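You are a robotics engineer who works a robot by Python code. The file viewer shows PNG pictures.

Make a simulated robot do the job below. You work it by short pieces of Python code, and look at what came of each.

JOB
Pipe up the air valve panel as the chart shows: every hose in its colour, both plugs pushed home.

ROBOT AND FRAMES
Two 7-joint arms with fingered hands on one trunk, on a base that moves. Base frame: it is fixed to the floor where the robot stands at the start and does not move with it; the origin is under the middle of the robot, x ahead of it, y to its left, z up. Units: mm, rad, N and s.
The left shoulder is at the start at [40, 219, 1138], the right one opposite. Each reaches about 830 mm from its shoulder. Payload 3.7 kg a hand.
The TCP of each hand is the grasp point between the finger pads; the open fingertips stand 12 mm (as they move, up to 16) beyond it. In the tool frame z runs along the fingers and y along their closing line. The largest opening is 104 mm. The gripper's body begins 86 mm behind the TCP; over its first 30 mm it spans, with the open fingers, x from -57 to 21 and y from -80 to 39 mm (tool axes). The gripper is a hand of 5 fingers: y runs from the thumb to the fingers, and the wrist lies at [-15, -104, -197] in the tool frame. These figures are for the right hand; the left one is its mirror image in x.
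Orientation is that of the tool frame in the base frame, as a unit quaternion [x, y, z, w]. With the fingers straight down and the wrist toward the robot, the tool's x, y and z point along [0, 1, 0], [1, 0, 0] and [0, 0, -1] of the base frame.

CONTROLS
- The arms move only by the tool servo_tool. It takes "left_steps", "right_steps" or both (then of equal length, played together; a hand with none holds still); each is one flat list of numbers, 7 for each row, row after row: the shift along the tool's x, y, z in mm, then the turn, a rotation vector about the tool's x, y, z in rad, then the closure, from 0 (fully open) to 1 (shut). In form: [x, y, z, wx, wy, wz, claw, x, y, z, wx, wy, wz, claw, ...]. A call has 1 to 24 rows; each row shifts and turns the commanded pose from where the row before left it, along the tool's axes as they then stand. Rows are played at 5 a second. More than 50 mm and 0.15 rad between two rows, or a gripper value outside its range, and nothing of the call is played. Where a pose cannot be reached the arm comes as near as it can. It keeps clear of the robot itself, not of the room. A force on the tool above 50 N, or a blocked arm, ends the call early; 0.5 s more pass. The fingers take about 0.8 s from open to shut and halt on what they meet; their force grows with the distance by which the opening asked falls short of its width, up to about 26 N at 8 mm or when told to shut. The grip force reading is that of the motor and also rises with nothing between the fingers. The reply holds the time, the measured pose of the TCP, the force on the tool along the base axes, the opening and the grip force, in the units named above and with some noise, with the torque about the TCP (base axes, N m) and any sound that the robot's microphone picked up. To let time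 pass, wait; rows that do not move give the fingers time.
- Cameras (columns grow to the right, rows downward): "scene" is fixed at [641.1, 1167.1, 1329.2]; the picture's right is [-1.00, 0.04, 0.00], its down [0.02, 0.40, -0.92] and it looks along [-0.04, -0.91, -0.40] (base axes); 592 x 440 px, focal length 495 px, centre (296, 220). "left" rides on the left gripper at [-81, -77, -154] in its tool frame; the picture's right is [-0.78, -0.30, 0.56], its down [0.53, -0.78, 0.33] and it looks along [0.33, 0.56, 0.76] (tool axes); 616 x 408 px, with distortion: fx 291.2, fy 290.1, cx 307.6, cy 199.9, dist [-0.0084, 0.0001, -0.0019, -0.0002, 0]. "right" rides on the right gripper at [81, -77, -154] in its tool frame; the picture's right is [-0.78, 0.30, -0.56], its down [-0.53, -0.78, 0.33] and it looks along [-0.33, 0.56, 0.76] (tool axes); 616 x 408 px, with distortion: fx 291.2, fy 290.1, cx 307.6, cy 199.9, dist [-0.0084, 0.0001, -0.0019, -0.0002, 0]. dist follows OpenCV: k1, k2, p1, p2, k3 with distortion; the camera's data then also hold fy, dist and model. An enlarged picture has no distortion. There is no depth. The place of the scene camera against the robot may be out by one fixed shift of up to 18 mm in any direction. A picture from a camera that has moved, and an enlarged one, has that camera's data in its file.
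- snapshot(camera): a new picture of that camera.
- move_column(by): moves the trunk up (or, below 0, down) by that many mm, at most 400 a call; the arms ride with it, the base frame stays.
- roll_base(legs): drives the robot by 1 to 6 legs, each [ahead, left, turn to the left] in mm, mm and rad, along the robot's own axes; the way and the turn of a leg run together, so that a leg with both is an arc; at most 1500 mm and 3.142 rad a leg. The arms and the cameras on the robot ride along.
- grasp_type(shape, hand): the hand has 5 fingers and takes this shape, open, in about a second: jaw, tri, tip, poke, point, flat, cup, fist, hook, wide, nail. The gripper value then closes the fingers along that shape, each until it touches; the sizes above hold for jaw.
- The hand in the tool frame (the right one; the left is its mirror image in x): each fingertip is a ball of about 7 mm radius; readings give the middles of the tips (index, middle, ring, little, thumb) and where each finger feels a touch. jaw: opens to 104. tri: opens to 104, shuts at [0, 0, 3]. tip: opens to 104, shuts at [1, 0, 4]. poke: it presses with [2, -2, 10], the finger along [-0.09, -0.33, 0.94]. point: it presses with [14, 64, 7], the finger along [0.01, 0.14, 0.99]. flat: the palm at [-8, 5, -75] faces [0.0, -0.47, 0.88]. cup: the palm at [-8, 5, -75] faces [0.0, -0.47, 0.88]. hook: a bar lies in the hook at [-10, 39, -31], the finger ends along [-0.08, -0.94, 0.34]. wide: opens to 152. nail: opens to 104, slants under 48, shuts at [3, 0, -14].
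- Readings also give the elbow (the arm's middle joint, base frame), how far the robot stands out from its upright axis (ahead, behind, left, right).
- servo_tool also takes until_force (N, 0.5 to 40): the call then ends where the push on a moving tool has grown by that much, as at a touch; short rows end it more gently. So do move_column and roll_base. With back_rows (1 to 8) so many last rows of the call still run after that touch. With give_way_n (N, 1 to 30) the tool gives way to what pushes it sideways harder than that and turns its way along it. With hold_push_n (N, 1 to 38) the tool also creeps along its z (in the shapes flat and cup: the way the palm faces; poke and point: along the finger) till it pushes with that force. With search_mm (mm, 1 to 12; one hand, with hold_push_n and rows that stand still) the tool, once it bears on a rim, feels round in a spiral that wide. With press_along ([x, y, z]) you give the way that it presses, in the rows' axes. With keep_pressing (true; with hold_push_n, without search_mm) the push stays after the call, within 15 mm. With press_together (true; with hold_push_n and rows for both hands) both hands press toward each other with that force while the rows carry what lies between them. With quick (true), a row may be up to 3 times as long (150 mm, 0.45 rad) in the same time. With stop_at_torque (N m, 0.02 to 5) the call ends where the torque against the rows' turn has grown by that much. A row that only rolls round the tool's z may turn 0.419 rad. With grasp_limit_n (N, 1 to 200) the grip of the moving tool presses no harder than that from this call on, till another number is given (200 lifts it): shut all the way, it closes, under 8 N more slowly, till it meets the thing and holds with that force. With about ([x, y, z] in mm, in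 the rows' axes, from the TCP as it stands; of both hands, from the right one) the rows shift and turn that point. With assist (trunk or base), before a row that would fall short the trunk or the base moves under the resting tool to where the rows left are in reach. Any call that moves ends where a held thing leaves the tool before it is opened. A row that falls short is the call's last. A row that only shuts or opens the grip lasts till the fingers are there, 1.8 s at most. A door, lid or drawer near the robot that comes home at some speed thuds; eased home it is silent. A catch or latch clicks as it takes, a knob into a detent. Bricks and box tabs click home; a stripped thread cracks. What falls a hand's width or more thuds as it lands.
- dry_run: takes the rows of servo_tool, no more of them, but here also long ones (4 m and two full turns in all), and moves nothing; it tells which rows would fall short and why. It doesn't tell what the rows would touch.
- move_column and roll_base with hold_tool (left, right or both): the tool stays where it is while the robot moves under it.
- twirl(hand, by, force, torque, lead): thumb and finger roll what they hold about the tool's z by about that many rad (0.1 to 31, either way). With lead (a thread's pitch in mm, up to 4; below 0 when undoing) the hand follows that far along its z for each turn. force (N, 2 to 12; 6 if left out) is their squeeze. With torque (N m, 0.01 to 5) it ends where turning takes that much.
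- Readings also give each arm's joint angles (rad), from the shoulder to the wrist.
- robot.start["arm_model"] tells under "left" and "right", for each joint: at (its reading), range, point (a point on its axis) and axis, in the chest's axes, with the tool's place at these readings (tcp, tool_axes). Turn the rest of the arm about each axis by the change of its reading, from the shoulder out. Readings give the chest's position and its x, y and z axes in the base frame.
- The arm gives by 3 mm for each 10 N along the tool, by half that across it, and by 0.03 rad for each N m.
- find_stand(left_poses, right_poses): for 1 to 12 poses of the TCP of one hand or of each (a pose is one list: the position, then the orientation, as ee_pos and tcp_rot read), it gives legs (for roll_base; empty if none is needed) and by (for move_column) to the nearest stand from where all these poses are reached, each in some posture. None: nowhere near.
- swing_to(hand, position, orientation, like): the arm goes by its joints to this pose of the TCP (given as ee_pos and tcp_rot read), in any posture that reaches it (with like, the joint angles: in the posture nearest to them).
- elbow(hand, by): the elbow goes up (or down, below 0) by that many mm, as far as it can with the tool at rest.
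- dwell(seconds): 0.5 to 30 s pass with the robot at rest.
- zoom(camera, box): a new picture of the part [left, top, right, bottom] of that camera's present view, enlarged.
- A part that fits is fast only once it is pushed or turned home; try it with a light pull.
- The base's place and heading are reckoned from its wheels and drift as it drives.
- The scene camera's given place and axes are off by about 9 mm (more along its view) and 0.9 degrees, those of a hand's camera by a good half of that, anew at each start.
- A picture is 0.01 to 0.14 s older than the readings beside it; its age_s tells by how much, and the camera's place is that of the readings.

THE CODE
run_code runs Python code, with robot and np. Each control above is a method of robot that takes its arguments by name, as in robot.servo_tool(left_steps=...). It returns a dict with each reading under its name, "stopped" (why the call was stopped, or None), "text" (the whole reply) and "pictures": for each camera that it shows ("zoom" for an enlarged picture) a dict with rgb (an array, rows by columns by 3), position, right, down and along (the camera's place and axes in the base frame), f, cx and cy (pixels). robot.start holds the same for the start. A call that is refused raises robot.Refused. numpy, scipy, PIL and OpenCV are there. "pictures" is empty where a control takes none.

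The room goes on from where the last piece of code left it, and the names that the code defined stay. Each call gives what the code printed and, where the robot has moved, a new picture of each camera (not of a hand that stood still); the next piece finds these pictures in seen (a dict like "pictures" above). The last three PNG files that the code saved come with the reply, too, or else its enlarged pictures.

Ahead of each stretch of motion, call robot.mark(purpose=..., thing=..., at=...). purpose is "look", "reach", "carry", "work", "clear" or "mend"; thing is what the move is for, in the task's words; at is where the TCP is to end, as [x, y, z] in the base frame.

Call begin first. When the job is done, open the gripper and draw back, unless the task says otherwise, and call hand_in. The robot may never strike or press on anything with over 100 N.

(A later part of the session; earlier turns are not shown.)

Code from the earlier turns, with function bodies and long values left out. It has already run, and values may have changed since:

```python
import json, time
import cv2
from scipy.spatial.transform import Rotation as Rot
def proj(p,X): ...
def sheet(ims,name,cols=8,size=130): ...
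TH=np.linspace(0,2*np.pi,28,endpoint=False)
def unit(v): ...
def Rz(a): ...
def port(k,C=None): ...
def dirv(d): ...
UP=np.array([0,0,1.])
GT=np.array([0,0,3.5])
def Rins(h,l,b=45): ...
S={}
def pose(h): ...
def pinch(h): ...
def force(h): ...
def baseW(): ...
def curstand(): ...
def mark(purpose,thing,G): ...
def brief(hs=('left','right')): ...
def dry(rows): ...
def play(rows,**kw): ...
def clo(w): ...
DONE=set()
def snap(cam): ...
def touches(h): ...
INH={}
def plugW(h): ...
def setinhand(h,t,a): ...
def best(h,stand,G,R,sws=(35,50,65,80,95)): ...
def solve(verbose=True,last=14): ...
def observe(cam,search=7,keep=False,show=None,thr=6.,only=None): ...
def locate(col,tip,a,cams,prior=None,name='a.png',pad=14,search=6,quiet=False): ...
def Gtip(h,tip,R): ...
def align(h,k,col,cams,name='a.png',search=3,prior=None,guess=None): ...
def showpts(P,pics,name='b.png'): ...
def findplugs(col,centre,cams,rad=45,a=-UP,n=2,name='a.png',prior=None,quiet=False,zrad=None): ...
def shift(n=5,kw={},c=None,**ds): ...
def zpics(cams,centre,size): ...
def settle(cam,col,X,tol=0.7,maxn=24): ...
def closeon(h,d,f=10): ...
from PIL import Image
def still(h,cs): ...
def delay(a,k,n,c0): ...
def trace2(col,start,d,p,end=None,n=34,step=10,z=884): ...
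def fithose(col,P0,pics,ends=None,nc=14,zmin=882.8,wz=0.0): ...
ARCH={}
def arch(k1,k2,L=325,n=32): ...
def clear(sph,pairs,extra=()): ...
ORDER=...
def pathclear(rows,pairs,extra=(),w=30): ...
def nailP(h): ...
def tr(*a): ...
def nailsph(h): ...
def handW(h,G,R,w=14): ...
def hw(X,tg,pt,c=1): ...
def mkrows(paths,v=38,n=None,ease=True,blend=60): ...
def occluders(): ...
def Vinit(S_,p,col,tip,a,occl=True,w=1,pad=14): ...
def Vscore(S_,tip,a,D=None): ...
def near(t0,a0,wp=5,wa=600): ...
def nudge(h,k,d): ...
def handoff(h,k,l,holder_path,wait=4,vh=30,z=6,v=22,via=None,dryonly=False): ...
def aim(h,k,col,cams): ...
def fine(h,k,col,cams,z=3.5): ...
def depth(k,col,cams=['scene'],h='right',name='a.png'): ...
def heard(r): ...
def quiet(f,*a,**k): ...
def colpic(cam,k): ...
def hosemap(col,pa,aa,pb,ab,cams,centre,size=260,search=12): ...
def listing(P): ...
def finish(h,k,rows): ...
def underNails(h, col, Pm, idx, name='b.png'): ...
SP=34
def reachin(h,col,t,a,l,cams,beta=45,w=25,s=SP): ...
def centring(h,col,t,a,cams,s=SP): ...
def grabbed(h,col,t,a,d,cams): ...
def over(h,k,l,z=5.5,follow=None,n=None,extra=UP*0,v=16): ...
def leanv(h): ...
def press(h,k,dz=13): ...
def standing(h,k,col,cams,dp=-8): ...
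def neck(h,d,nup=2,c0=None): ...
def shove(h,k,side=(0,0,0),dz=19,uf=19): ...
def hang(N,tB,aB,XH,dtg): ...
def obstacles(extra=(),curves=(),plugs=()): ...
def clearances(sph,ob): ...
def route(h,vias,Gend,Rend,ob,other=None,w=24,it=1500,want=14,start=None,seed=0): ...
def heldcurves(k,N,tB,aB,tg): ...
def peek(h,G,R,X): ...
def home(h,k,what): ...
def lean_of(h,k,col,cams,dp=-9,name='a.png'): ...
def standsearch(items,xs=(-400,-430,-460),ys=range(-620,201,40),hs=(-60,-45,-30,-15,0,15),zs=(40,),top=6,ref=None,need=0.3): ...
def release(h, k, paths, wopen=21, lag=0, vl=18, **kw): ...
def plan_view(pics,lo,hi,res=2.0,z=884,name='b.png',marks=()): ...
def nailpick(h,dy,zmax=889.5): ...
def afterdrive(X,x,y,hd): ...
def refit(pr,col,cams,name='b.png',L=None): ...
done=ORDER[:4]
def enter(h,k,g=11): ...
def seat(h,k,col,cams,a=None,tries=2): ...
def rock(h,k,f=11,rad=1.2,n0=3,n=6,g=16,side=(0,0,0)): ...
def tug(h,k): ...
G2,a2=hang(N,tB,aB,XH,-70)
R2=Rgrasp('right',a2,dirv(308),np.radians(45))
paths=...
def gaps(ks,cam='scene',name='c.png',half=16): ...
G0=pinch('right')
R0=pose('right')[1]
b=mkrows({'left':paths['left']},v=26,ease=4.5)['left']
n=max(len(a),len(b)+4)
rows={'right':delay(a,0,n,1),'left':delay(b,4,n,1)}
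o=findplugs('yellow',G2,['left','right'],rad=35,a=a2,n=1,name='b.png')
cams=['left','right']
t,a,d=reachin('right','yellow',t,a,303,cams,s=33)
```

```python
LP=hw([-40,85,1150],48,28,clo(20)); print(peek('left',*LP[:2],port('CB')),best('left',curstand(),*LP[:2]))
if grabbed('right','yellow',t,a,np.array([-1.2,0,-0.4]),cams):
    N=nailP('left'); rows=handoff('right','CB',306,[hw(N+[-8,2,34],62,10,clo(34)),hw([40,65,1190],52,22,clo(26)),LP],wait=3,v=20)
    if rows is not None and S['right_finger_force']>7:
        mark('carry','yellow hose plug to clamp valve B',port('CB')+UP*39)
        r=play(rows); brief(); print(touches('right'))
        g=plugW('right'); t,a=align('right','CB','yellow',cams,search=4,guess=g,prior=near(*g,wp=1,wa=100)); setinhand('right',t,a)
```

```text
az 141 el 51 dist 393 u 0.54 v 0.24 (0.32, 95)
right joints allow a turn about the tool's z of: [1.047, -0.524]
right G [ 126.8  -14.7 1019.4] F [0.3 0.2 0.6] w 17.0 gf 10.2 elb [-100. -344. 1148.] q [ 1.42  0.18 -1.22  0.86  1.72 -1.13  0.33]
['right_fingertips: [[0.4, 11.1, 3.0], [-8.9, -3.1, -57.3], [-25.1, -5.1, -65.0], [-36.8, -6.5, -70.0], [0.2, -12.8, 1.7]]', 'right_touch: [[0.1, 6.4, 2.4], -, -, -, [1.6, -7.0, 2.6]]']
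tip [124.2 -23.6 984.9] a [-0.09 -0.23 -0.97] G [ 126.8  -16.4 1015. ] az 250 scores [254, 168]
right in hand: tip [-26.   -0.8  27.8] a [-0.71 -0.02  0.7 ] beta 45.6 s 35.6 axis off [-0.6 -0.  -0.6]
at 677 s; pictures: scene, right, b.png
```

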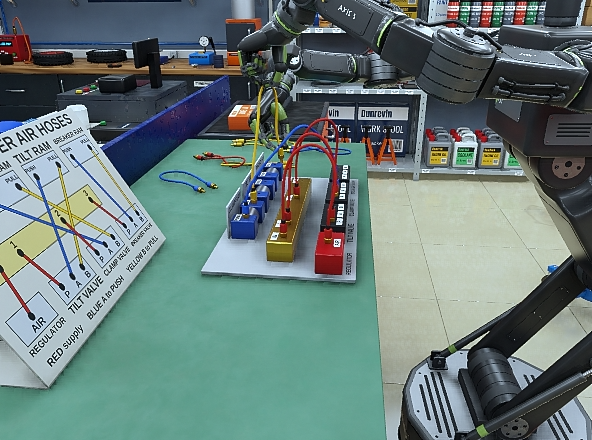

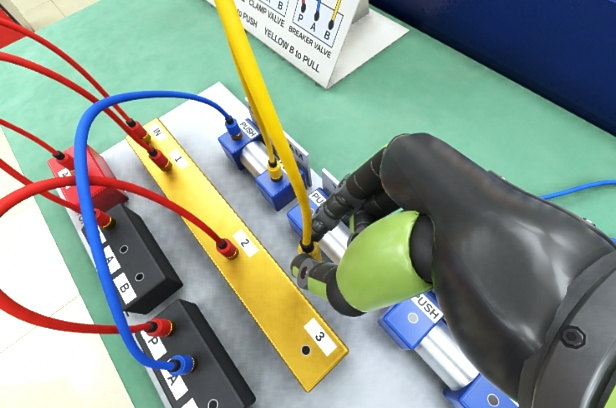

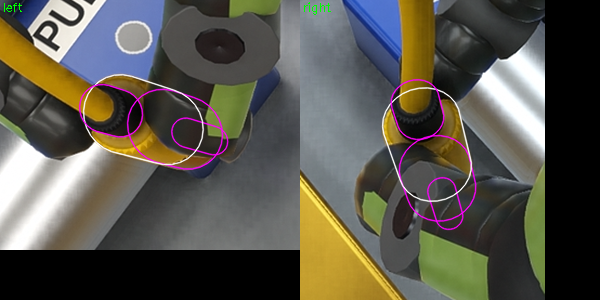

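```python
def grabbed(h,col,t,a,d,cams):
    closeon(h,d); t,a=locate(col,t,a,cams,search=0,name='b.png',prior=near(t,a,1,300)); setinhand(h,t,a)
    tt,aa=INH[h]; s=(tt-GT)@aa; ft=S[h+'_fingertips']; ft=np.array(json.loads(ft) if isinstance(ft,str) else ft,float)
    return np.linalg.norm((tt-aa*s-GT)[[0,2]])<3 and 20.5<ft[0,1]-ft[-1,1]<27
print(type(S['right_fingertips']))
N=nailP('left'); rows=handoff('right','CB',306,[hw(N+[-8,2,34],62,10,clo(34)),hw([40,65,1190],52,22,clo(26)),LP],wait=3,v=20)
if rows is not None:
    mark('carry','yellow hose plug to clamp valve B',port('CB')+UP*39)
    r=play(rows); brief(); print(touches('right'))
    g=plugW('right'); t,a=align('right','CB','yellow',cams,search=4,guess=g,prior=near(*g,wp=1,wa=100)); setinhand('right',t,a)
```

```text
<class 'list'>
13 every row is in reach (0.87, 65) {'left': [('plug', ((166, 'CP'), 11)), ('hose', ((63, 'CP'), 9)), ('panel', (204, 11))], 'right': [('plug', ((18, 'CA'), 11)), ('hose', ((23, 'CA'), 11)), ('panel', (35, 12))], 'hands': (87, 0)}
left joints allow a turn about the tool's z of: [3.316, -2.443] | right joints allow a turn about the tool's z of: [2.618, -1.745]
left G [ -29.7   81.1 1136.1] F [ 0.8 -0.3  0. ] w 20.4 gf 0.1 elb [-359.  418. 1181.] q [ 1.38  1.28 -1.08  2.2   1.55 -0.73  0.17]
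right G [ -0.  -35.8 972. ] F [-0.1  0.1 -0.7] w 14.3 gf 4.6 elb [-158. -466. 1075.] q [ 1.09  0.58 -1.2   1.65  1.61 -0.77  0.5 ]
['right_fingertips: [[0.4, 11.1, 3.0], [-8.9, -3.1, -57.3], [-25.1, -5.1, -65.0], [-36.8, -6.5, -70.0], [1.5, -12.5, 1.7]]', 'right_touch: [[1.5, 6.3, 3.0], -, -, -, [-0.2, -7.0, 4.4]]']
right ports 4 offset [-0.64  0.25] spread [0.16 0.22]
['left ring 9.7 [ 0.8 -0.4]'] tip-port [-7.43 -7.3   4.23] a [-0.23 -0.21 -0.95] scores [364, 151]
right in hand: tip [-27.9 -12.   27.6] a [-0.69 -0.34  0.64] beta 47.3 s 38.7 axis off [-1.   1.  -0.6]
at 681 s; pictures: scene, right, left, z.png, a.png
```

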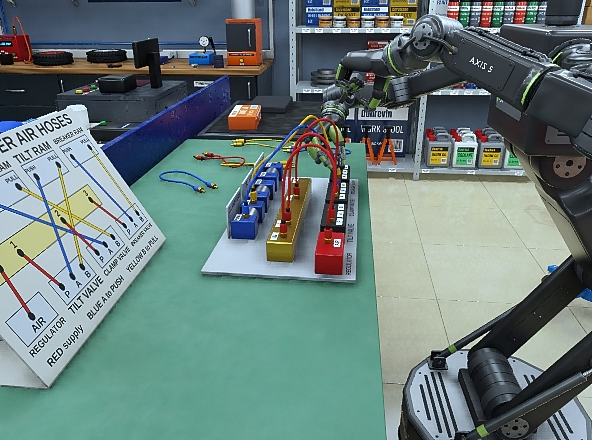

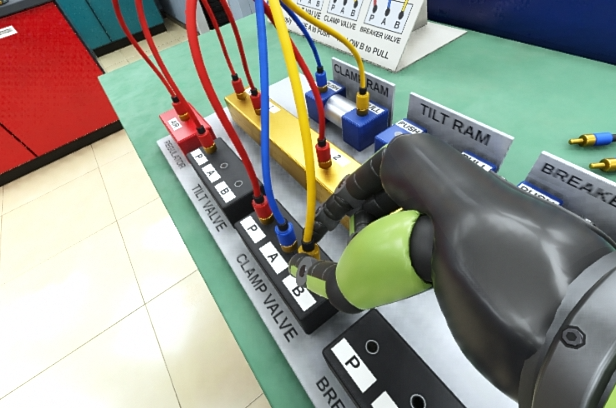

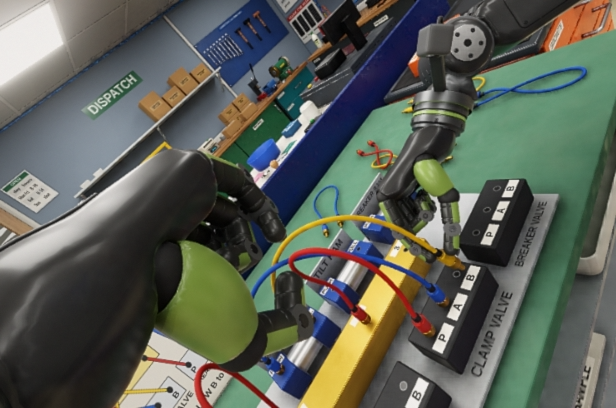

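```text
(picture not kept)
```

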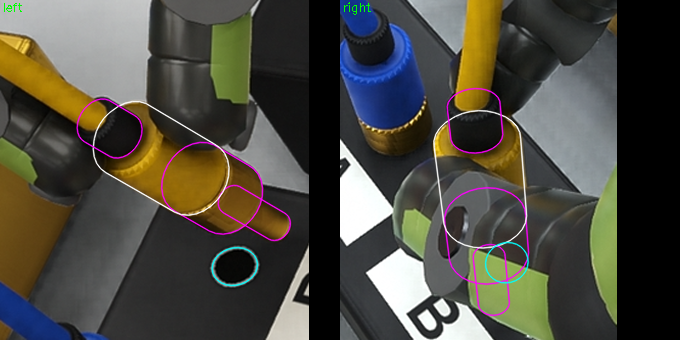

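```python
X=port('CB'); t,a=plugW('right'); R=Rot.from_rotvec(unit(np.cross(a,-UP))*np.arccos(-a[2])*1.05).as_matrix()@pose('right')[1]; G=Gtip('right',X+UP*4.5,R)
print(clear(handW('right',G-UP*17,R,16),done),best('right',curstand(),G,R))
play(mkrows({'right':[(G,R,1)]},n=5)); brief(['right']); print(touches('right'))
g=plugW('right'); t,a=align('right','CB','yellow',cams,search=3,guess=g,prior=near(*g,wp=1,wa=100)); setinhand('right',t,a)
```

```text
{'plug': (19, 'CA'), 'hose': (23, 'CA'), 'panel': 16} (0.79, 50)
right joints allow a turn about the tool's z of: [0.0, 0.0]
right G [ -0.6 -38.2 973.1] F [ 0.5 -0.2 -1. ] w 14.3 gf 4.8 elb [-196. -488. 1030.] q [ 0.88  0.63 -1.08  1.73  1.68 -0.52  0.14]
['right_fingertips: [[0.4, 11.1, 3.0], [-8.1, -3.3, -56.4], [-24.9, -4.3, -63.3], [-36.2, -6.8, -69.5], [0.9, -12.3, 1.4]]', 'right_touch: [[1.6, 6.2, 3.3], -, -, -, [-0.5, -5.5, 3.9]]']
right ports 3 offset [ 0.48 -2.18] spread [0.03 0.48]
['left ring 8.9 [ 0.9 -0.1]'] tip-port [2.15 1.2  4.07] a [ 0.06  0.03 -1.  ] scores [324, 149]
right in hand: tip [-27.3  -9.8  28.7] a [-0.72 -0.29  0.64] beta 48.4 s 38.4 axis off [0.2 1.3 0.8]
at 682 s; pictures: scene, right, z.png, a.png
```

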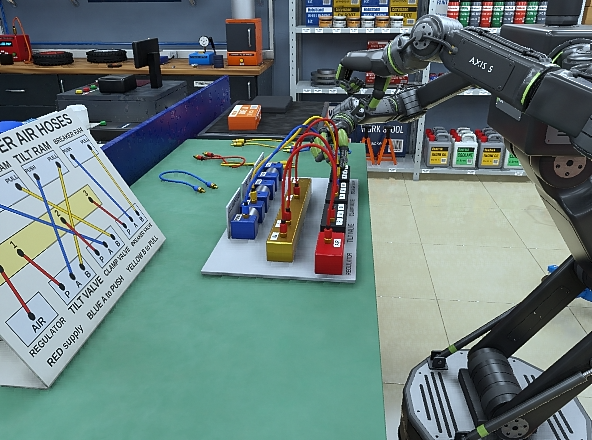

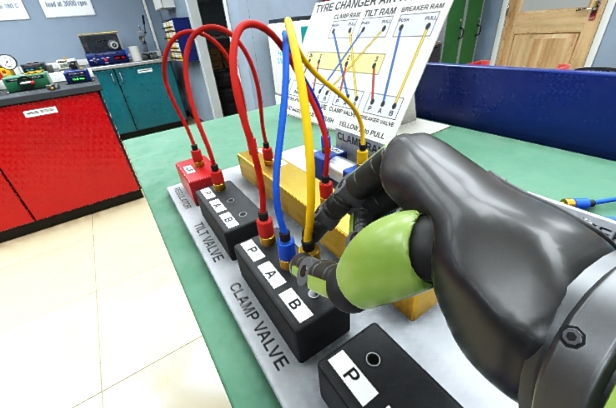

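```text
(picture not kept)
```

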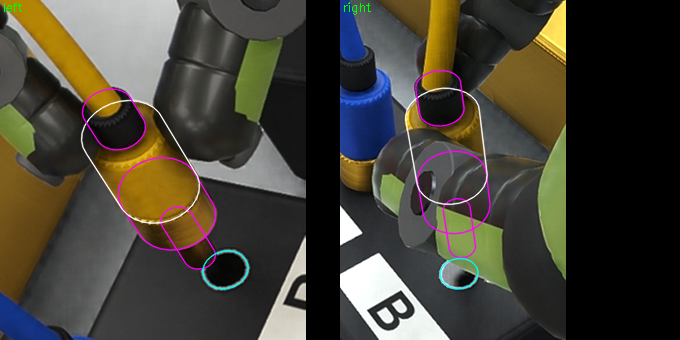

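```python
t,a=plugW('right'); R=Rot.from_rotvec(np.cross(a,-UP)*0.8).as_matrix()@pose('right')[1]
ra=mkrows({'right':[(Gtip('right',X+UP*2.5,R),R,1)]},n=2)['right']; rb=np.zeros((6,7)); rb[1:,:3]=R.T@(-UP*10.5/5); rb[:,6]=1; rows={'right':np.r_[ra,rb]}
print(dry(rows)); mark('work','push yellow plug in clamp valve B home',X+UP*24)
r=play(rows,until_force=5); print(bool(r['stopped']),(plugW('right')[0]-X).round(1)); brief(['right']); print(touches('right'))
dp,a=lean_of('right','CB','yellow',cams,-5)
```

```text
every row is in reach
False [-0.   0.5 -3.9]
right joints allow a turn about the tool's z of: [0.0, -2.618]
right G [ -1.4 -38.3 965.3] F [-0.3  0.4  4.8] w 12.5 gf 10.1 elb [-193. -485. 1034.] q [ 0.9   0.64 -1.11  1.71  1.7  -0.52  0.16]
['right_fingertips: [[0.4, 11.1, 3.0], [-8.3, -2.9, -58.2], [-25.1, -5.1, -65.4], [-37.1, -6.4, -69.4], [0.8, -11.0, 1.8]]', 'right_touch: [[0.2, 7.5, 4.5], -, -, -, [-0.2, -5.1, 3.9]]']
left ports 7 offset [-1.26  0.27] spread [0.47 0.32]
right ports 3 offset [0.04 2.21] spread [0.1  0.66]
[] tip-port [-0.22  0.17 -4.51] a [-0.02  0.03 -1.  ] scores [273, 134]
at 684 s; pictures: scene, right, z.png, a.png
```

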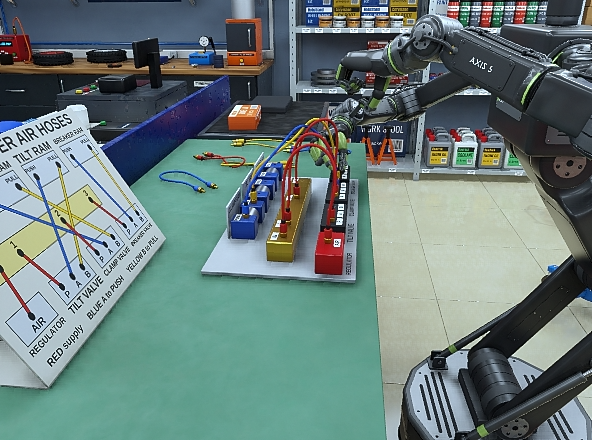

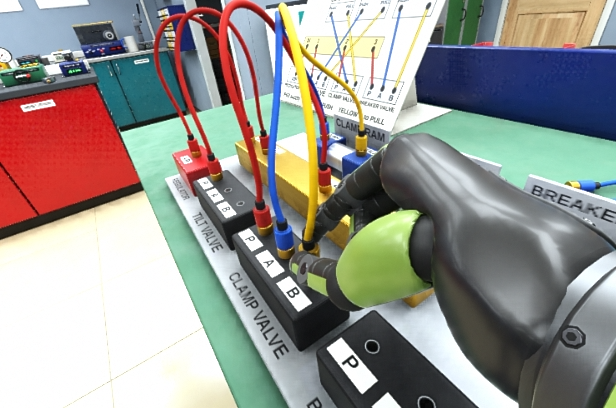

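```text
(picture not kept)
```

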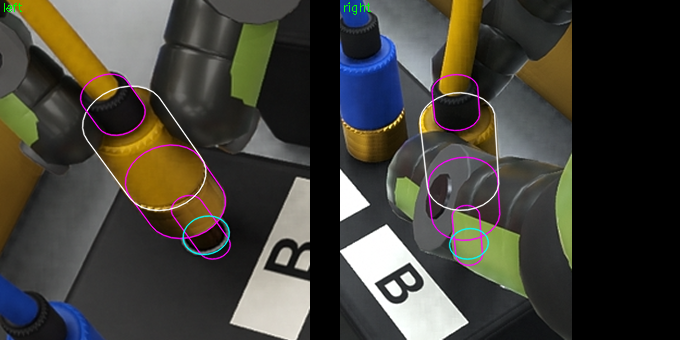

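```python
ok=rock('right','CB',f=11.5,side=(-0.9,0.3,0),n0=5,n=6,g=15,rad=1.0); dp,a=lean_of('right','CB','yellow',cams,-12 if ok else -9)
```

```text
rock None [-2.  -2.2 27.6] [1.6 1.2 9.2] [] w 11.9 gf 14.9 right_touch: [[-0.5, 6.9, 3.3], -, -, -, [0.8, -4.8, 3.3]]
left ports 7 offset [-0.88  0.67] spread [0.4  0.38]
right ports 3 offset [-0.81  0.01] spread [0.16 0.11]
[] tip-port [ -0.3    0.17 -10.3 ] a [-0.03  0.02 -1.  ] scores [251, 118]
at 687 s; pictures: scene, right, z.png, a.png
```

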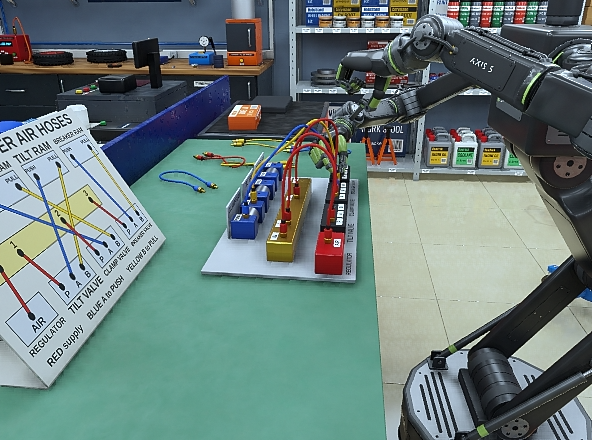

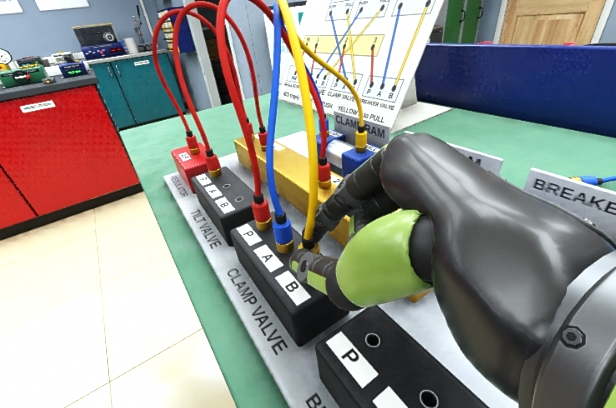

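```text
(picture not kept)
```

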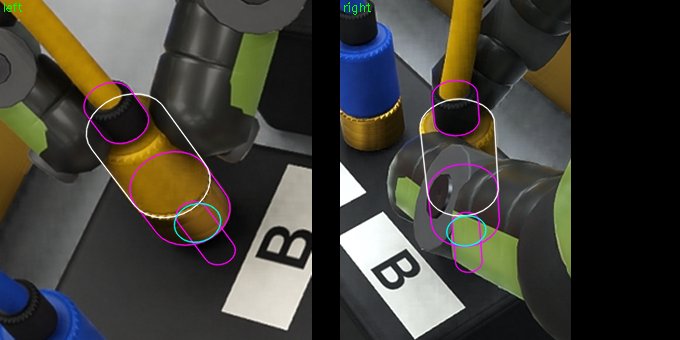

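```python
ok=rock('right','CB',f=13.5,side=(0.2,0.9,0),n0=2,n=6,g=17,rad=1.0); dp,a=lean_of('right','CB','yellow',cams,-12 if ok else -9)
```

```text
rock None [-0.9 -1.5 24.4] [-0.2 -2.2 13.3] ['heard: snap'] w 11.5 gf 16.8 right_touch: [[1.0, 7.8, 4.6], -, -, -, [0.9, -5.9, 3.8]]
left ports 6 offset [-1.96  0.83] spread [0.46 0.53]
right ports 3 offset [0.52 0.68] spread [0.18 0.47]
[] tip-port [  0.12   0.16 -13.19] a [-0.01 -0.01 -1.  ] scores [230, 112]
at 689 s; pictures: scene, right, z.png, a.png
```

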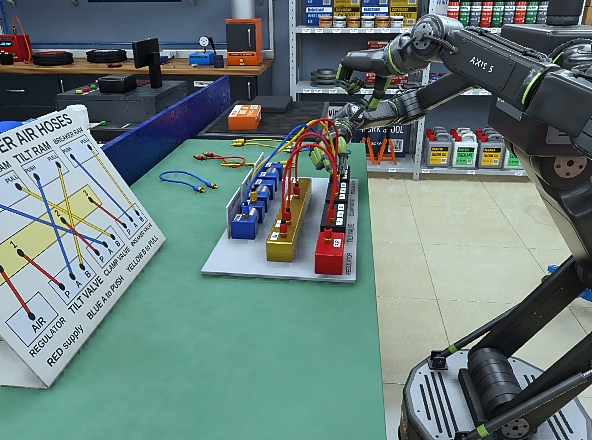

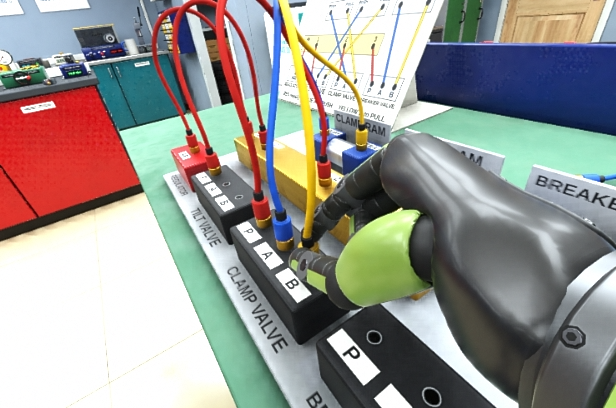

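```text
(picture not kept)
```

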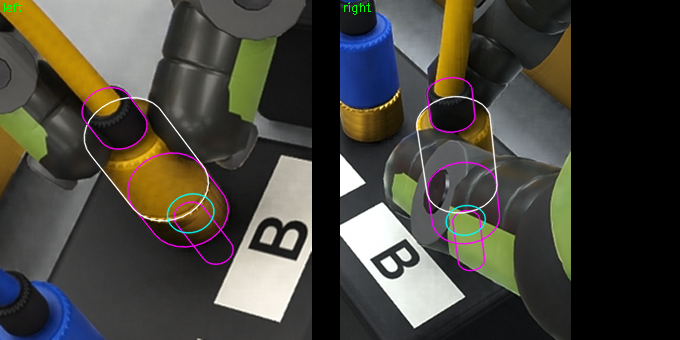

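```python
def tug(h,k):
    f=max(force(h)[2],0); r=shift(4,kw=dict(until_force=float(f+1.5),grasp_limit_n=11),**{h:UP*(f*0.85+1.6)}); f=force(h)[2]
    if f>-0.6: r=shift(1,**{h:UP*min(f*0.8+1.3,3.5)})
    print('pull',(pinch(h)-port(k)).round(1),force(h).round(1),heard(r)); return force(h)[2]
tug('right','CB'); dp=depth('CB','yellow',cams,name='c.png')
def rel(x,y,z): b=baseW(); return np.array([b[0],b[1],0])+Rz(np.radians(b[2]))@np.array([x,y,z])
G0=pinch('right'); R0=pose('right')[1]; GP=rel(385,-235,1050); RP=Rins('right',272+baseW()[2]); print(GP,best('right',curstand(),GP,RP))
rows=release('right','CB',{'right':[(G0+dirv(295)*36+UP*30,R0,clo(26)),(GP,RP,clo(32))]},v=40)
```

```text
pull [-2.9 -0.9 29.2] [-0.5 -0.3 -1.3] []
left ports 7 offset [-0.58 -0.11] spread [0.1 0.1]
right ports 3 offset [-0.61 -0.  ] spread [0.17 0.14]
[] tip-port [ -0.03   0.25 -13.24] a [ 0.03  0.   -1.  ] scores [226, 82]
[ -72.94 -317.59 1050.  ] (0.26, 80)
12 every row is in reach {'right': [('plug', ((-3, 'CB'), 0)), ('hose', ((2, 'CB'), 0)), ('panel', (18, 0))]}
at 693 s; pictures: scene, right, z.png, c.png
```

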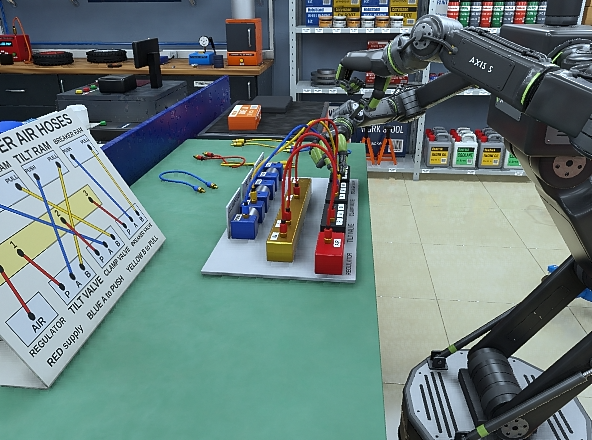

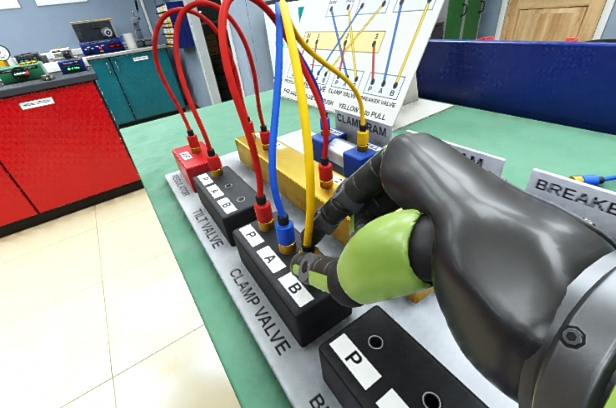

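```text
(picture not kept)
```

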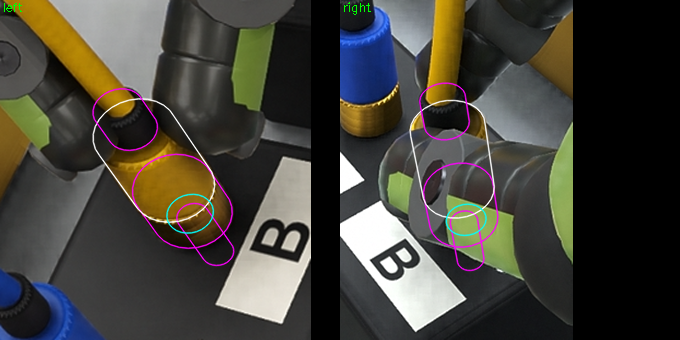

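```python
import time, inspect
print(DONE, ORDER, INH)
print(brief())
```

```text
{'IN', 'CP', 'Cpull', 'Cpush', 'M1', 'AIR', 'CA', 'TP', 'M2'} [('CP', 'M2'), ('AIR', 'IN'), ('TP', 'M1'), ('CA', 'Cpush'), ('CB', 'Cpull'), ('TA', 'Tpush'), ('TB', 'Tpull'), ('BP', 'M3'), ('BA', 'Bpush'), ('BB', 'Bpull')] {'right': (array([-27.32,  -9.85,  28.71]), array([-0.72, -0.29,  0.64]))}
right joints allow a turn about the tool's z of: [0.0, -2.618]
left G [ -30.6   81.6 1136.1] F [ 0.   0.  -0.7] w 20.4 gf 0.1 elb [-359.  418. 1183.] q [ 1.39  1.28 -1.08  2.2   1.55 -0.73  0.17]
right G [ -2.9 -38.  960. ] F [-0.5 -0.3 -1.3] w 3.9 gf 11.5 elb [-195. -488. 1031.] q [ 0.89  0.63 -1.11  1.71  1.68 -0.53  0.17]
None
at 693 s; pictures: none, as the robot has not moved
```

```python
print(GP, rows.keys(), len(rows['right']))
mark('clear','yellow hose CB-Cpull',GP); r=finish('right','CB',rows)
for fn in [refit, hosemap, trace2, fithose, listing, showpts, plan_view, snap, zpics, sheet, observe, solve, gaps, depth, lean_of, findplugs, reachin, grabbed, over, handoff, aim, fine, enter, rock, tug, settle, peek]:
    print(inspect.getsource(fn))
```

```text
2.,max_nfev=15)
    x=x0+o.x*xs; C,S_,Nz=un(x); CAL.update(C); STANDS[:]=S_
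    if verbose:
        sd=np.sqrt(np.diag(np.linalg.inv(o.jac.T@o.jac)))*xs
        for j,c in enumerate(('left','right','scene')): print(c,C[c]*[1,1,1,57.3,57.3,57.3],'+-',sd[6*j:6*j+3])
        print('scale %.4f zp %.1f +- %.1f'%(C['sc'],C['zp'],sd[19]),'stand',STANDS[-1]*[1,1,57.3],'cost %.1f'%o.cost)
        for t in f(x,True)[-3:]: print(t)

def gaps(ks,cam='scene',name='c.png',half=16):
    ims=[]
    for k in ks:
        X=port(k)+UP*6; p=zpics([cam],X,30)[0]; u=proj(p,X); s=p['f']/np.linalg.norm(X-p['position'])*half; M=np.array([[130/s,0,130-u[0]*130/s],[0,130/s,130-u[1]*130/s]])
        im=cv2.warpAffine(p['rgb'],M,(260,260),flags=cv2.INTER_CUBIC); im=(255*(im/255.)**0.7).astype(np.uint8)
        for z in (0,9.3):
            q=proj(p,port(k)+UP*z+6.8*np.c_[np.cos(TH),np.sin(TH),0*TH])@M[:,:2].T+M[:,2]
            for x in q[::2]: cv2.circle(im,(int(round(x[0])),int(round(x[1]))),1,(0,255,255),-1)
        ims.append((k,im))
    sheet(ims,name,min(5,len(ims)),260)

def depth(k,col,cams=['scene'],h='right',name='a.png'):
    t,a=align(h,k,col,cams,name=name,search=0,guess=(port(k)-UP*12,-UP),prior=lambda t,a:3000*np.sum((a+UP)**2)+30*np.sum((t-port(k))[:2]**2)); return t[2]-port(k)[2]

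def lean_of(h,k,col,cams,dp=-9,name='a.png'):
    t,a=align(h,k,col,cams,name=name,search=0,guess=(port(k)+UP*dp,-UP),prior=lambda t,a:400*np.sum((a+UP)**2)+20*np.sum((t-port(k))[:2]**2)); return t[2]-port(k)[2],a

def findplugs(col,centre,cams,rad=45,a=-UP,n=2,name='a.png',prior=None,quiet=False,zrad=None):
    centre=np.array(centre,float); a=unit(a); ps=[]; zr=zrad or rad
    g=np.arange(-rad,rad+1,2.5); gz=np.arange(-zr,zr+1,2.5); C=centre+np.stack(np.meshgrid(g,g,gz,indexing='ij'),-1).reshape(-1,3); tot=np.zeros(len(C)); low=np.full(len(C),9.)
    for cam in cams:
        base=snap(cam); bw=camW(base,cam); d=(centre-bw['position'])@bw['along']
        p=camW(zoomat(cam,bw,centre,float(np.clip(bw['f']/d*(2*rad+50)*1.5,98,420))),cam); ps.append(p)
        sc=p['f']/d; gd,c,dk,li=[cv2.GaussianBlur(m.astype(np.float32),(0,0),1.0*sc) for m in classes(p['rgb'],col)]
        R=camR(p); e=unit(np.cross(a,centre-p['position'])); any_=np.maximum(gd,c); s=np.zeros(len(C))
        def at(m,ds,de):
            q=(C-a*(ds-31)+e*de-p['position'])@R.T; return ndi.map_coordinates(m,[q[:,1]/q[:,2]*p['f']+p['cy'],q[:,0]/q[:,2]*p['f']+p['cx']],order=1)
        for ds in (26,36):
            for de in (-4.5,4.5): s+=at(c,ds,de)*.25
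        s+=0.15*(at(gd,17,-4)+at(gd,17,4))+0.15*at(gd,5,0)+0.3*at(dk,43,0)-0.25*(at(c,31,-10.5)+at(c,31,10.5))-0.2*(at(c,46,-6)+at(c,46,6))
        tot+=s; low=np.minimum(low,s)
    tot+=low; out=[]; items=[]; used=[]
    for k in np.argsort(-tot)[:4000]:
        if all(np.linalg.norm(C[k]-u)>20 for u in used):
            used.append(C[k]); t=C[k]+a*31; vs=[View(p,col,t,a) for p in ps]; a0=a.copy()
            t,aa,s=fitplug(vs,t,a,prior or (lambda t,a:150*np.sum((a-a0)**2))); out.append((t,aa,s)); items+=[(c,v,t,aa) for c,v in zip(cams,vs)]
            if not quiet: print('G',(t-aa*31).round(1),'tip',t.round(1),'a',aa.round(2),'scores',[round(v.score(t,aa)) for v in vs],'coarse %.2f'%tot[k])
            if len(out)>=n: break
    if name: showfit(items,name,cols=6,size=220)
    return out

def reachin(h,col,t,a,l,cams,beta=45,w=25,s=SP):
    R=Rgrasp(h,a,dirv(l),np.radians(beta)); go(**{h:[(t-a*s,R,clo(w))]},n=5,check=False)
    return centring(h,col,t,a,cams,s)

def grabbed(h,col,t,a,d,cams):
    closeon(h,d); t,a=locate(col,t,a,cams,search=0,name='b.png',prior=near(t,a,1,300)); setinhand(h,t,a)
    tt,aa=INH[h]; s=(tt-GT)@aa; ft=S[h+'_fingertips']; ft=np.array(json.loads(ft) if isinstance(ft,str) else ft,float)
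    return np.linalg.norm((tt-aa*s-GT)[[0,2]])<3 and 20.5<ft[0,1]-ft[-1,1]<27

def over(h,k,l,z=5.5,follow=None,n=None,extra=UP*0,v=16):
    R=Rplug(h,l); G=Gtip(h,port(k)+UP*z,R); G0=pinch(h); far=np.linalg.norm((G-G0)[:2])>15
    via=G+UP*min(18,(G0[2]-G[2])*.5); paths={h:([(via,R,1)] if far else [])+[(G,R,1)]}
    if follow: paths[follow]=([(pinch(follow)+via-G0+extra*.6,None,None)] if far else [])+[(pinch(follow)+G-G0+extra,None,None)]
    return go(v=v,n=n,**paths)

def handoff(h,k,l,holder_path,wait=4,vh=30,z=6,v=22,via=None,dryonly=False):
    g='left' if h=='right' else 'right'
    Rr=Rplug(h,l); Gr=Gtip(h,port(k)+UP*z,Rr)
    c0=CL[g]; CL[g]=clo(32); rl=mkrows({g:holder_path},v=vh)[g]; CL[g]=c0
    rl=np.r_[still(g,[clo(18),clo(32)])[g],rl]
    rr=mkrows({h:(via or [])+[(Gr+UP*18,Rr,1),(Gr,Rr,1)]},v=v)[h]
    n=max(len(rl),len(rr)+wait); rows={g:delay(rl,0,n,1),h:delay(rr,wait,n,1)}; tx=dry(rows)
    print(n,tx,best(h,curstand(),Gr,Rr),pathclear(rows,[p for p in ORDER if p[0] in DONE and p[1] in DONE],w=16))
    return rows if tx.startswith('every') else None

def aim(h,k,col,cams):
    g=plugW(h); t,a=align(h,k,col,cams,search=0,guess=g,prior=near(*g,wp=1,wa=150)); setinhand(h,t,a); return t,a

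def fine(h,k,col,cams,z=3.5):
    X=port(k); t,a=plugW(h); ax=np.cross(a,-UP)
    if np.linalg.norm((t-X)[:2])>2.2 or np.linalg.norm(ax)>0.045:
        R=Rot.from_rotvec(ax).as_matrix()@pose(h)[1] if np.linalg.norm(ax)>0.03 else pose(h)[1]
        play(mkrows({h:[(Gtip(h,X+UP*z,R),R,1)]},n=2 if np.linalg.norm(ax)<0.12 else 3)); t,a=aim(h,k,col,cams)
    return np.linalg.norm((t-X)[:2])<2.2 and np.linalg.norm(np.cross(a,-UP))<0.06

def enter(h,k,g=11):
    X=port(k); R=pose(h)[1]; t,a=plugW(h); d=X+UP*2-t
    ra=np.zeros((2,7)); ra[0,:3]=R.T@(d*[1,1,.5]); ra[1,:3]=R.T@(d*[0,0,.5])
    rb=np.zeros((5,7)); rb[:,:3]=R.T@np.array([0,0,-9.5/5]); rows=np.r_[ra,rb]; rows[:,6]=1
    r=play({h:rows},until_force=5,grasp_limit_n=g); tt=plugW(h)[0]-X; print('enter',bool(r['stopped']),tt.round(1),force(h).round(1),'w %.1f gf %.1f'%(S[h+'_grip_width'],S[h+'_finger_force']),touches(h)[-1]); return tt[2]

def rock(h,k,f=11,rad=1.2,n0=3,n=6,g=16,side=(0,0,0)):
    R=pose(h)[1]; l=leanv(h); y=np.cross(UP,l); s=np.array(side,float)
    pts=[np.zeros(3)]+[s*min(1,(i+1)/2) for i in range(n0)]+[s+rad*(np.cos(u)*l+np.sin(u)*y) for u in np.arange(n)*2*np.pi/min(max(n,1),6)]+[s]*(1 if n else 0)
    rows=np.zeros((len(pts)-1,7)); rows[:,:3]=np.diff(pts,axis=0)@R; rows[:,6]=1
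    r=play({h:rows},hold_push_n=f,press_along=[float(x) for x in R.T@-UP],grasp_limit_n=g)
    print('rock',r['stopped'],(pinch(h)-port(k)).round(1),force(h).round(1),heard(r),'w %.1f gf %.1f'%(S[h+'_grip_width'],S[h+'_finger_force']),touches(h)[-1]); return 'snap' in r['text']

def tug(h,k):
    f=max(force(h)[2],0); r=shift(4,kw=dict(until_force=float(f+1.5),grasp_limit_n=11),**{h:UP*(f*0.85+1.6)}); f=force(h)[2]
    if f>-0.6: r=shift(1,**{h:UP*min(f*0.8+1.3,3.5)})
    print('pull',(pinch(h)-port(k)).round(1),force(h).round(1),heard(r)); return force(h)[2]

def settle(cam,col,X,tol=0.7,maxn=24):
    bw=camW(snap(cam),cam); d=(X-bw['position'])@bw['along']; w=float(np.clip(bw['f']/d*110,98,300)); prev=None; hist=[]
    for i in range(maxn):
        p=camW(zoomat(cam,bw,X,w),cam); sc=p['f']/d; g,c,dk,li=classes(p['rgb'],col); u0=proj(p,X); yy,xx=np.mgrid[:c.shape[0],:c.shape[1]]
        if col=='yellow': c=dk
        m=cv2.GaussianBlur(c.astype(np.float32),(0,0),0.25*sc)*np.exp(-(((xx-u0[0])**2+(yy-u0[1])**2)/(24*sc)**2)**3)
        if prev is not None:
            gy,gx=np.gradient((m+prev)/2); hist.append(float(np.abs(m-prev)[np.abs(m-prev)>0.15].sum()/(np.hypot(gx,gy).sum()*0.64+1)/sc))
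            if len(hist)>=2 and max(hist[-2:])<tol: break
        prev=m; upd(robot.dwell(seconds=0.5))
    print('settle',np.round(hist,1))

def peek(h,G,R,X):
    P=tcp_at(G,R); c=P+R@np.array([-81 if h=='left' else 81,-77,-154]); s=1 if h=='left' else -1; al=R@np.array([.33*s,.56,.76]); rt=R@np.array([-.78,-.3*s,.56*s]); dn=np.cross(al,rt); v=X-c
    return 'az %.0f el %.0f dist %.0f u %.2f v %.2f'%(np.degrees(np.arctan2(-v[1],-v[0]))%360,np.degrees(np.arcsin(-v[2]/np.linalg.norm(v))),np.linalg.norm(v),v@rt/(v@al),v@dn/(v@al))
at 697 s; pictures: scene, right
```

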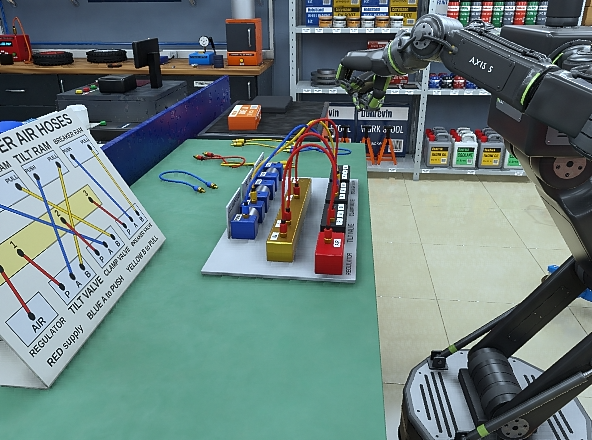

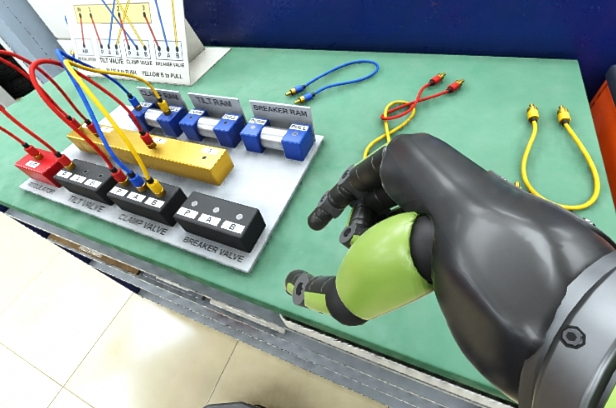

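```python
brief()
```

```text
right joints allow a turn about the tool's z of: [2.443, 0.0]
left G [ -30.4   81.3 1136.8] F [-1.1  0.1 -0.1] w 20.4 gf 0.0 elb [-356.  415. 1180.] q [ 1.39  1.27 -1.08  2.19  1.55 -0.74  0.17]
right G [ -70.  -316.6 1050.8] F [ 0.1 -0.4 -0.4] w 32.0 gf 0.1 elb [-403. -642. 1209.] q [ 0.88  1.68 -0.95  2.25  1.9  -0.53  0.64]
at 697 s; pictures: none, as the robot has not moved
```

```python
observe('right',7,True); solve()
print({k:(v[v[:,2].argmax()].round()) for k,v in ARCH.items()})
```

```text
right ports 10 offset [0.28 0.49] spread [0.11 0.27]
left [ 6.6  -3.92  3.48 -0.46 -0.73 -0.13] +- [0.48 0.46 0.5 ]
right [-3.56  4.09 -0.42 -0.28 -0.56 -0.15] +- [0.33 0.35 0.5 ]
scene [11.11  4.25 10.85  0.07  1.02  0.1 ] +- [1.62 0.62 1.4 ]
scale 0.9878 zp 931.1 +- 0.4 stand [-496.24 -188.07    8.57] cost 54.3
(88, 'left', 7, 0.4, array([ 0.76, -0.27,  0.03, -0.26, -0.73,  0.36]))
(89, 'right', 3, 0.4, array([ 0.2 ,  0.26,  0.02, -0.2 ,  0.21,  1.25]))
(90, 'right', 10, 0.4, array([ 0.04, -0.58, -0.08, -1.07, -0.58, -0.35]))
{('CP', 'M2'): array([  26.,   62., 1102.]), ('AIR', 'IN'): array([  41.,  258., 1099.]), ('TP', 'M1'): array([  41.,  184., 1099.]), ('CB', 'Cpull'): array([  84.,   30., 1065.]), ('TA', 'Tpush'): array([  84.,   87., 1074.]), ('TB', 'Tpull'): array([  84.,   30., 1064.]), ('BP', 'M3'): array([  41.,  -77., 1098.]), ('BA', 'Bpush'): array([  84., -116., 1081.]), ('BB', 'Bpull'): array([  84., -173., 1083.]), ('CA', 'Cpush'): array([  68.,   85., 1093.])}
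at 697 s; pictures: z.png
```

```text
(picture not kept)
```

```python
cams=['scene','left','right']
ARCH.pop(('CB','Cpull')); P0=arch('CB','Cpull',L=372)
ARCH['CB','Cpull']=refit(('CB','Cpull'),'yellow',cams)
listing(ARCH['CB','Cpull']); listing(ARCH['CA','Cpush']); listing(ARCH['CP','M2'])
done=ORDER[:5]
p=zpics(['right'],[70,60,1000],330)[0]; Image.fromarray(p['rgb']).save('a.png')
p=zpics(['left'],[70,60,1000],330)[0]; Image.fromarray(p['rgb']).save('c.png')
```

```text
length 383
('CB', 'Cpull') top [  48.   39. 1093.] max shift 49
0:(-0,-37,964)349 1:(2,-37,976)355 2:(4,-37,987)9 3:(6,-37,999)25 4:(8,-35,1010)39 5:(10,-33,1021)49 6:(13,-30,1032)57 7:(15,-26,1043)63 8:(18,-20,1052)66 9:(21,-13,1061)66 10:(24,-6,1070)65 11:(28,2,1077)63 12:(32,10,1084)61 13:(37,19,1089)60 14:(43,29,1092)60 15:(48,39,1093)60 16:(54,49,1092)60 17:(60,59,1090)59 18:(66,68,1085)56 19:(71,76,1080)51 20:(78,83,1073)43 21:(85,89,1066)30 22:(94,92,1059)17 23:(103,94,1052)7 24:(112,95,1045)3 25:(122,95,1038)2 26:(131,95,1032)3 27:(140,96,1024)3 28:(149,96,1017)4 29:(157,97,1008)4 30:(163,97,999)2 31:(167,97,988)357 32:(169,97,976)293 33:(168,96,965)217
0:(-0,0,964)151 1:(-1,1,976)113 2:(-1,2,987)48 3:(1,3,999)37 4:(4,5,1010)35 5:(8,8,1021)36 6:(12,11,1031)38 7:(17,15,1040)41 8:(23,20,1049)44 9:(29,26,1057)47 10:(34,33,1065)50 11:(40,40,1072)53 12:(46,48,1078)55 13:(51,56,1084)58 14:(57,65,1089)59 15:(63,75,1092)60 16:(68,85,1093)60 17:(74,95,1092)60 18:(80,105,1090)59 19:(86,114,1086)57 20:(91,123,1080)54 21:(97,131,1074)48 22:(104,137,1067)41 23:(111,142,1059)33 24:(118,146,1051)28 25:(125,150,1043)26 26:(132,153,1034)26 27:(139,157,1025)27 28:(145,160,1016)28 29:(151,163,1006)30 30:(156,166,996)32 31:(161,169,986)34 32:(165,172,975)36 33:(168,175,965)38
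0:(0,37,964)327 1:(1,36,974)319 2:(2,35,984)293 3:(2,35,994)258 4:(2,34,1004)227 5:(1,33,1014)204 6:(0,33,1023)183 7:(-1,33,1033)157 8:(-1,34,1043)124 9:(-2,35,1053)93 10:(-1,37,1063)72 11:(-0,39,1072)59 12:(2,42,1081)51 13:(6,46,1089)45 14:(11,51,1096)41 15:(18,57,1101)37 16:(26,62,1102)34 17:(34,68,1102)29 18:(42,72,1099)22 19:(50,74,1093)10 20:(57,74,1086)358 21:(62,73,1078)345 22:(66,72,1069)335 23:(70,70,1060)326 24:(73,67,1051)319 25:(76,64,1042)314 26:(78,62,1033)310 27:(80,60,1023)306 28:(82,58,1014)303 29:(83,56,1004)301 30:(83,55,994)297 31:(83,55,984)124 32:(83,56,974)118 33:(82,57,965)117
at 697 s; pictures: b.png, a.png, c.png
```

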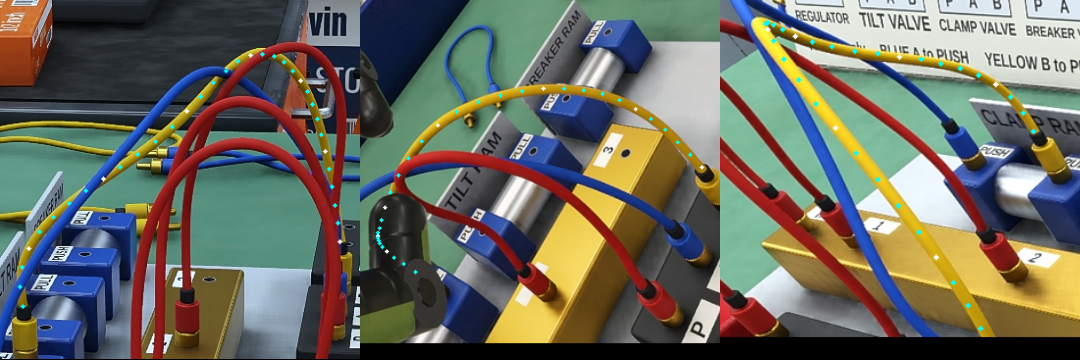

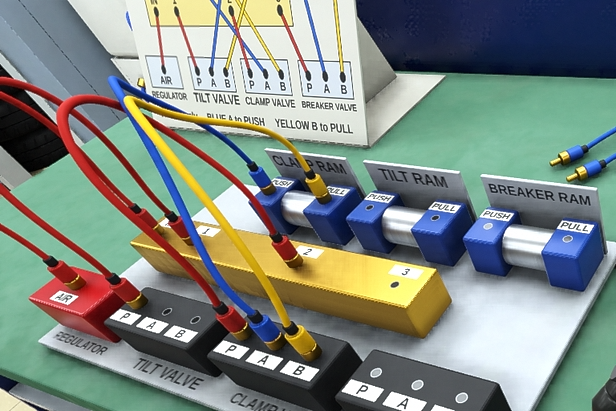

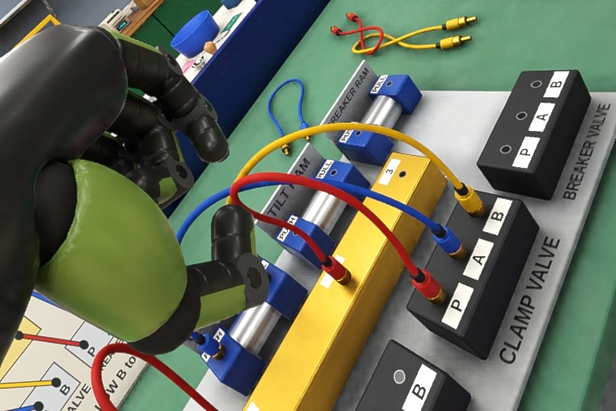

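```python
ims=[]
for c in cams:
    try:
        p=zpics([c],[60,-475,885],300)[0]; ims.append((c,p['rgb']))
    except Exception as e: print(c,e)
Image.fromarray(np.vstack([cv2.resize(i[1],(616,408)) for i in ims])).save('a.png')
print(baseW(),curstand())
H=np.array([-32,-492,884.])
for tg in (110,125,135):
    print(tg); G,R,_=hw(H+UP*8,tg,0); G2,R2,_=hw([-32,-492,1225],tg,15)
    standsearch([('left',G,R),('left',G2,R2)],xs=(-440,-475),ys=range(-620,-100,40),hs=(-45,-30,-15,0,15),top=4)
```

```text
[-473.39 -110.19    4.04] (np.float64(-473.3916756854718), np.float64(-110.19369821589639), np.float64(4.044233220759849), 53.59999999999991)
110
125
135
at 697 s; pictures: a.png
```

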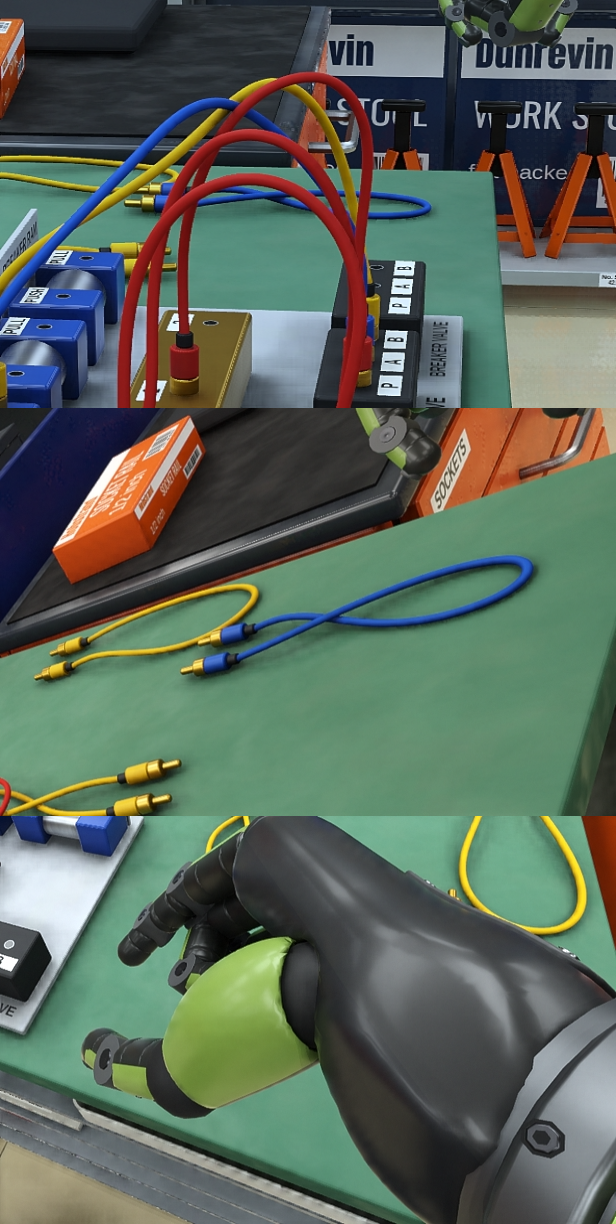

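```python
P=hosemap('blue',(157,-457),0,(157,-497),0,['left','scene'],[60,-475,885],size=300)
Pb3=P.copy()
for tg in (70,90,110,135):
  for pt in (0,15):
    G,R,_=hw(H+UP*8,tg,pt)
    print(tg,pt,[(st,best('left',st+(40,),G,R)) for st in [(-475,-222,-29),(-475,-400,-30),(-475,-500,-15),(-475,-600,0),(-475,-300,-45),(-475,-700,0)]])
```

```text
tip [ 186.5 -451.   888.7] a [1.   0.01 0.01] G [ 155.5 -451.5  888.3] az 1 scores [334, 89]
tip [ 191.1 -495.9  884.5] a [1.   0.04 0.02] G [ 160.1 -497.2  883.8] az 2 scores [296, 92]
length 389
0:(140,-452,888)200 1:(129,-456,889)203 2:(119,-461,890)209 3:(109,-467,890)213 4:(99,-474,889)215 5:(89,-481,888)214 6:(79,-487,886)212 7:(69,-493,884)209 8:(59,-498,883)205 9:(48,-503,883)199 10:(37,-506,883)191 11:(25,-507,883)183 12:(13,-507,884)174 13:(2,-505,884)166 14:(-10,-501,883)151 15:(-19,-494,883)127 16:(-23,-483,883)99 17:(-22,-471,883)73 18:(-16,-461,883)47 19:(-7,-455,884)24 20:(5,-452,884)9 21:(16,-451,884)358 22:(28,-452,884)350 23:(40,-455,884)342 24:(51,-459,885)336 25:(61,-465,885)331 26:(71,-471,886)327 27:(81,-478,887)325 28:(90,-485,887)325 29:(100,-491,886)330 30:(110,-496,884)338 31:(122,-500,883)350 32:(133,-500,883)4 33:(145,-498,883)12
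70 0 [((-475, -222, -29), (0.59, 95)), ((-475, -400, -30), (0.3, 95)), ((-475, -500, -15), (0.3, 95)), ((-475, -600, 0), (0.39, 95)), ((-475, -300, -45), (0.38, 95)), ((-475, -700, 0), (0.38, 95))]
70 15 [((-475, -222, -29), (0.47, 95)), ((-475, -400, -30), (0.22, 95)), ((-475, -500, -15), (0.2, 95)), ((-475, -600, 0), (0.28, 95)), ((-475, -300, -45), (0.27, 95)), ((-475, -700, 0), (0.29, 95))]
90 0 [((-475, -222, -29), (0.4, 95)), ((-475, -400, -30), (0.31, 95)), ((-475, -500, -15), (0.33, 95)), ((-475, -600, 0), (0.37, 95)), ((-475, -300, -45), (0.25, 95)), ((-475, -700, 0), (0.32, 95))]
90 15 [((-475, -222, -29), (0.24, 95)), ((-475, -400, -30), (0.1, 95)), ((-475, -500, -15), (0.26, 95)), ((-475, -600, 0), (0.27, 95)), ((-475, -300, -45), (0.03, 95)), ((-475, -700, 0), (0.22, 95))]
110 0 [((-475, -222, -29), (0.25, 95)), ((-475, -400, -30), (0.16, 95)), ((-475, -500, -15), (0.24, 95)), ((-475, -600, 0), (0.41, 95)), ((-475, -300, -45), (0.12, 95)), ((-475, -700, 0), (0.33, 95))]
110 15 [((-475, -222, -29), (0.09, 95)), ((-475, -400, -30), (-0.07, 95)), ((-475, -500, -15), (0.02, 95)), ((-475, -600, 0), (0.22, 95)), ((-475, -300, -45), (-0.1, 95)), ((-475, -700, 0), (0.24, 95))]
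135 0 [((-475, -222, -29), (0.13, 95)), ((-475, -400, -30), (0.05, 95)), ((-475, -500, -15), (0.09, 95)), ((-475, -600, 0), (0.19, 95)), ((-475, -300, -45), (0.03, 95)), ((-475, -700, 0), (0.27, 95))]
135 15 [((-475, -222, -29), (-0.01, 95)), ((-475, -400, -30), (-0.17, 95)), ((-475, -500, -15), (-0.13, 95)), ((-475, -600, 0), (-0.03, 95)), ((-475, -300, -45), (-0.18, 95)), ((-475, -700, 0), (0.05, 95))]
at 697 s; pictures: a.png, c.png, b.png
```

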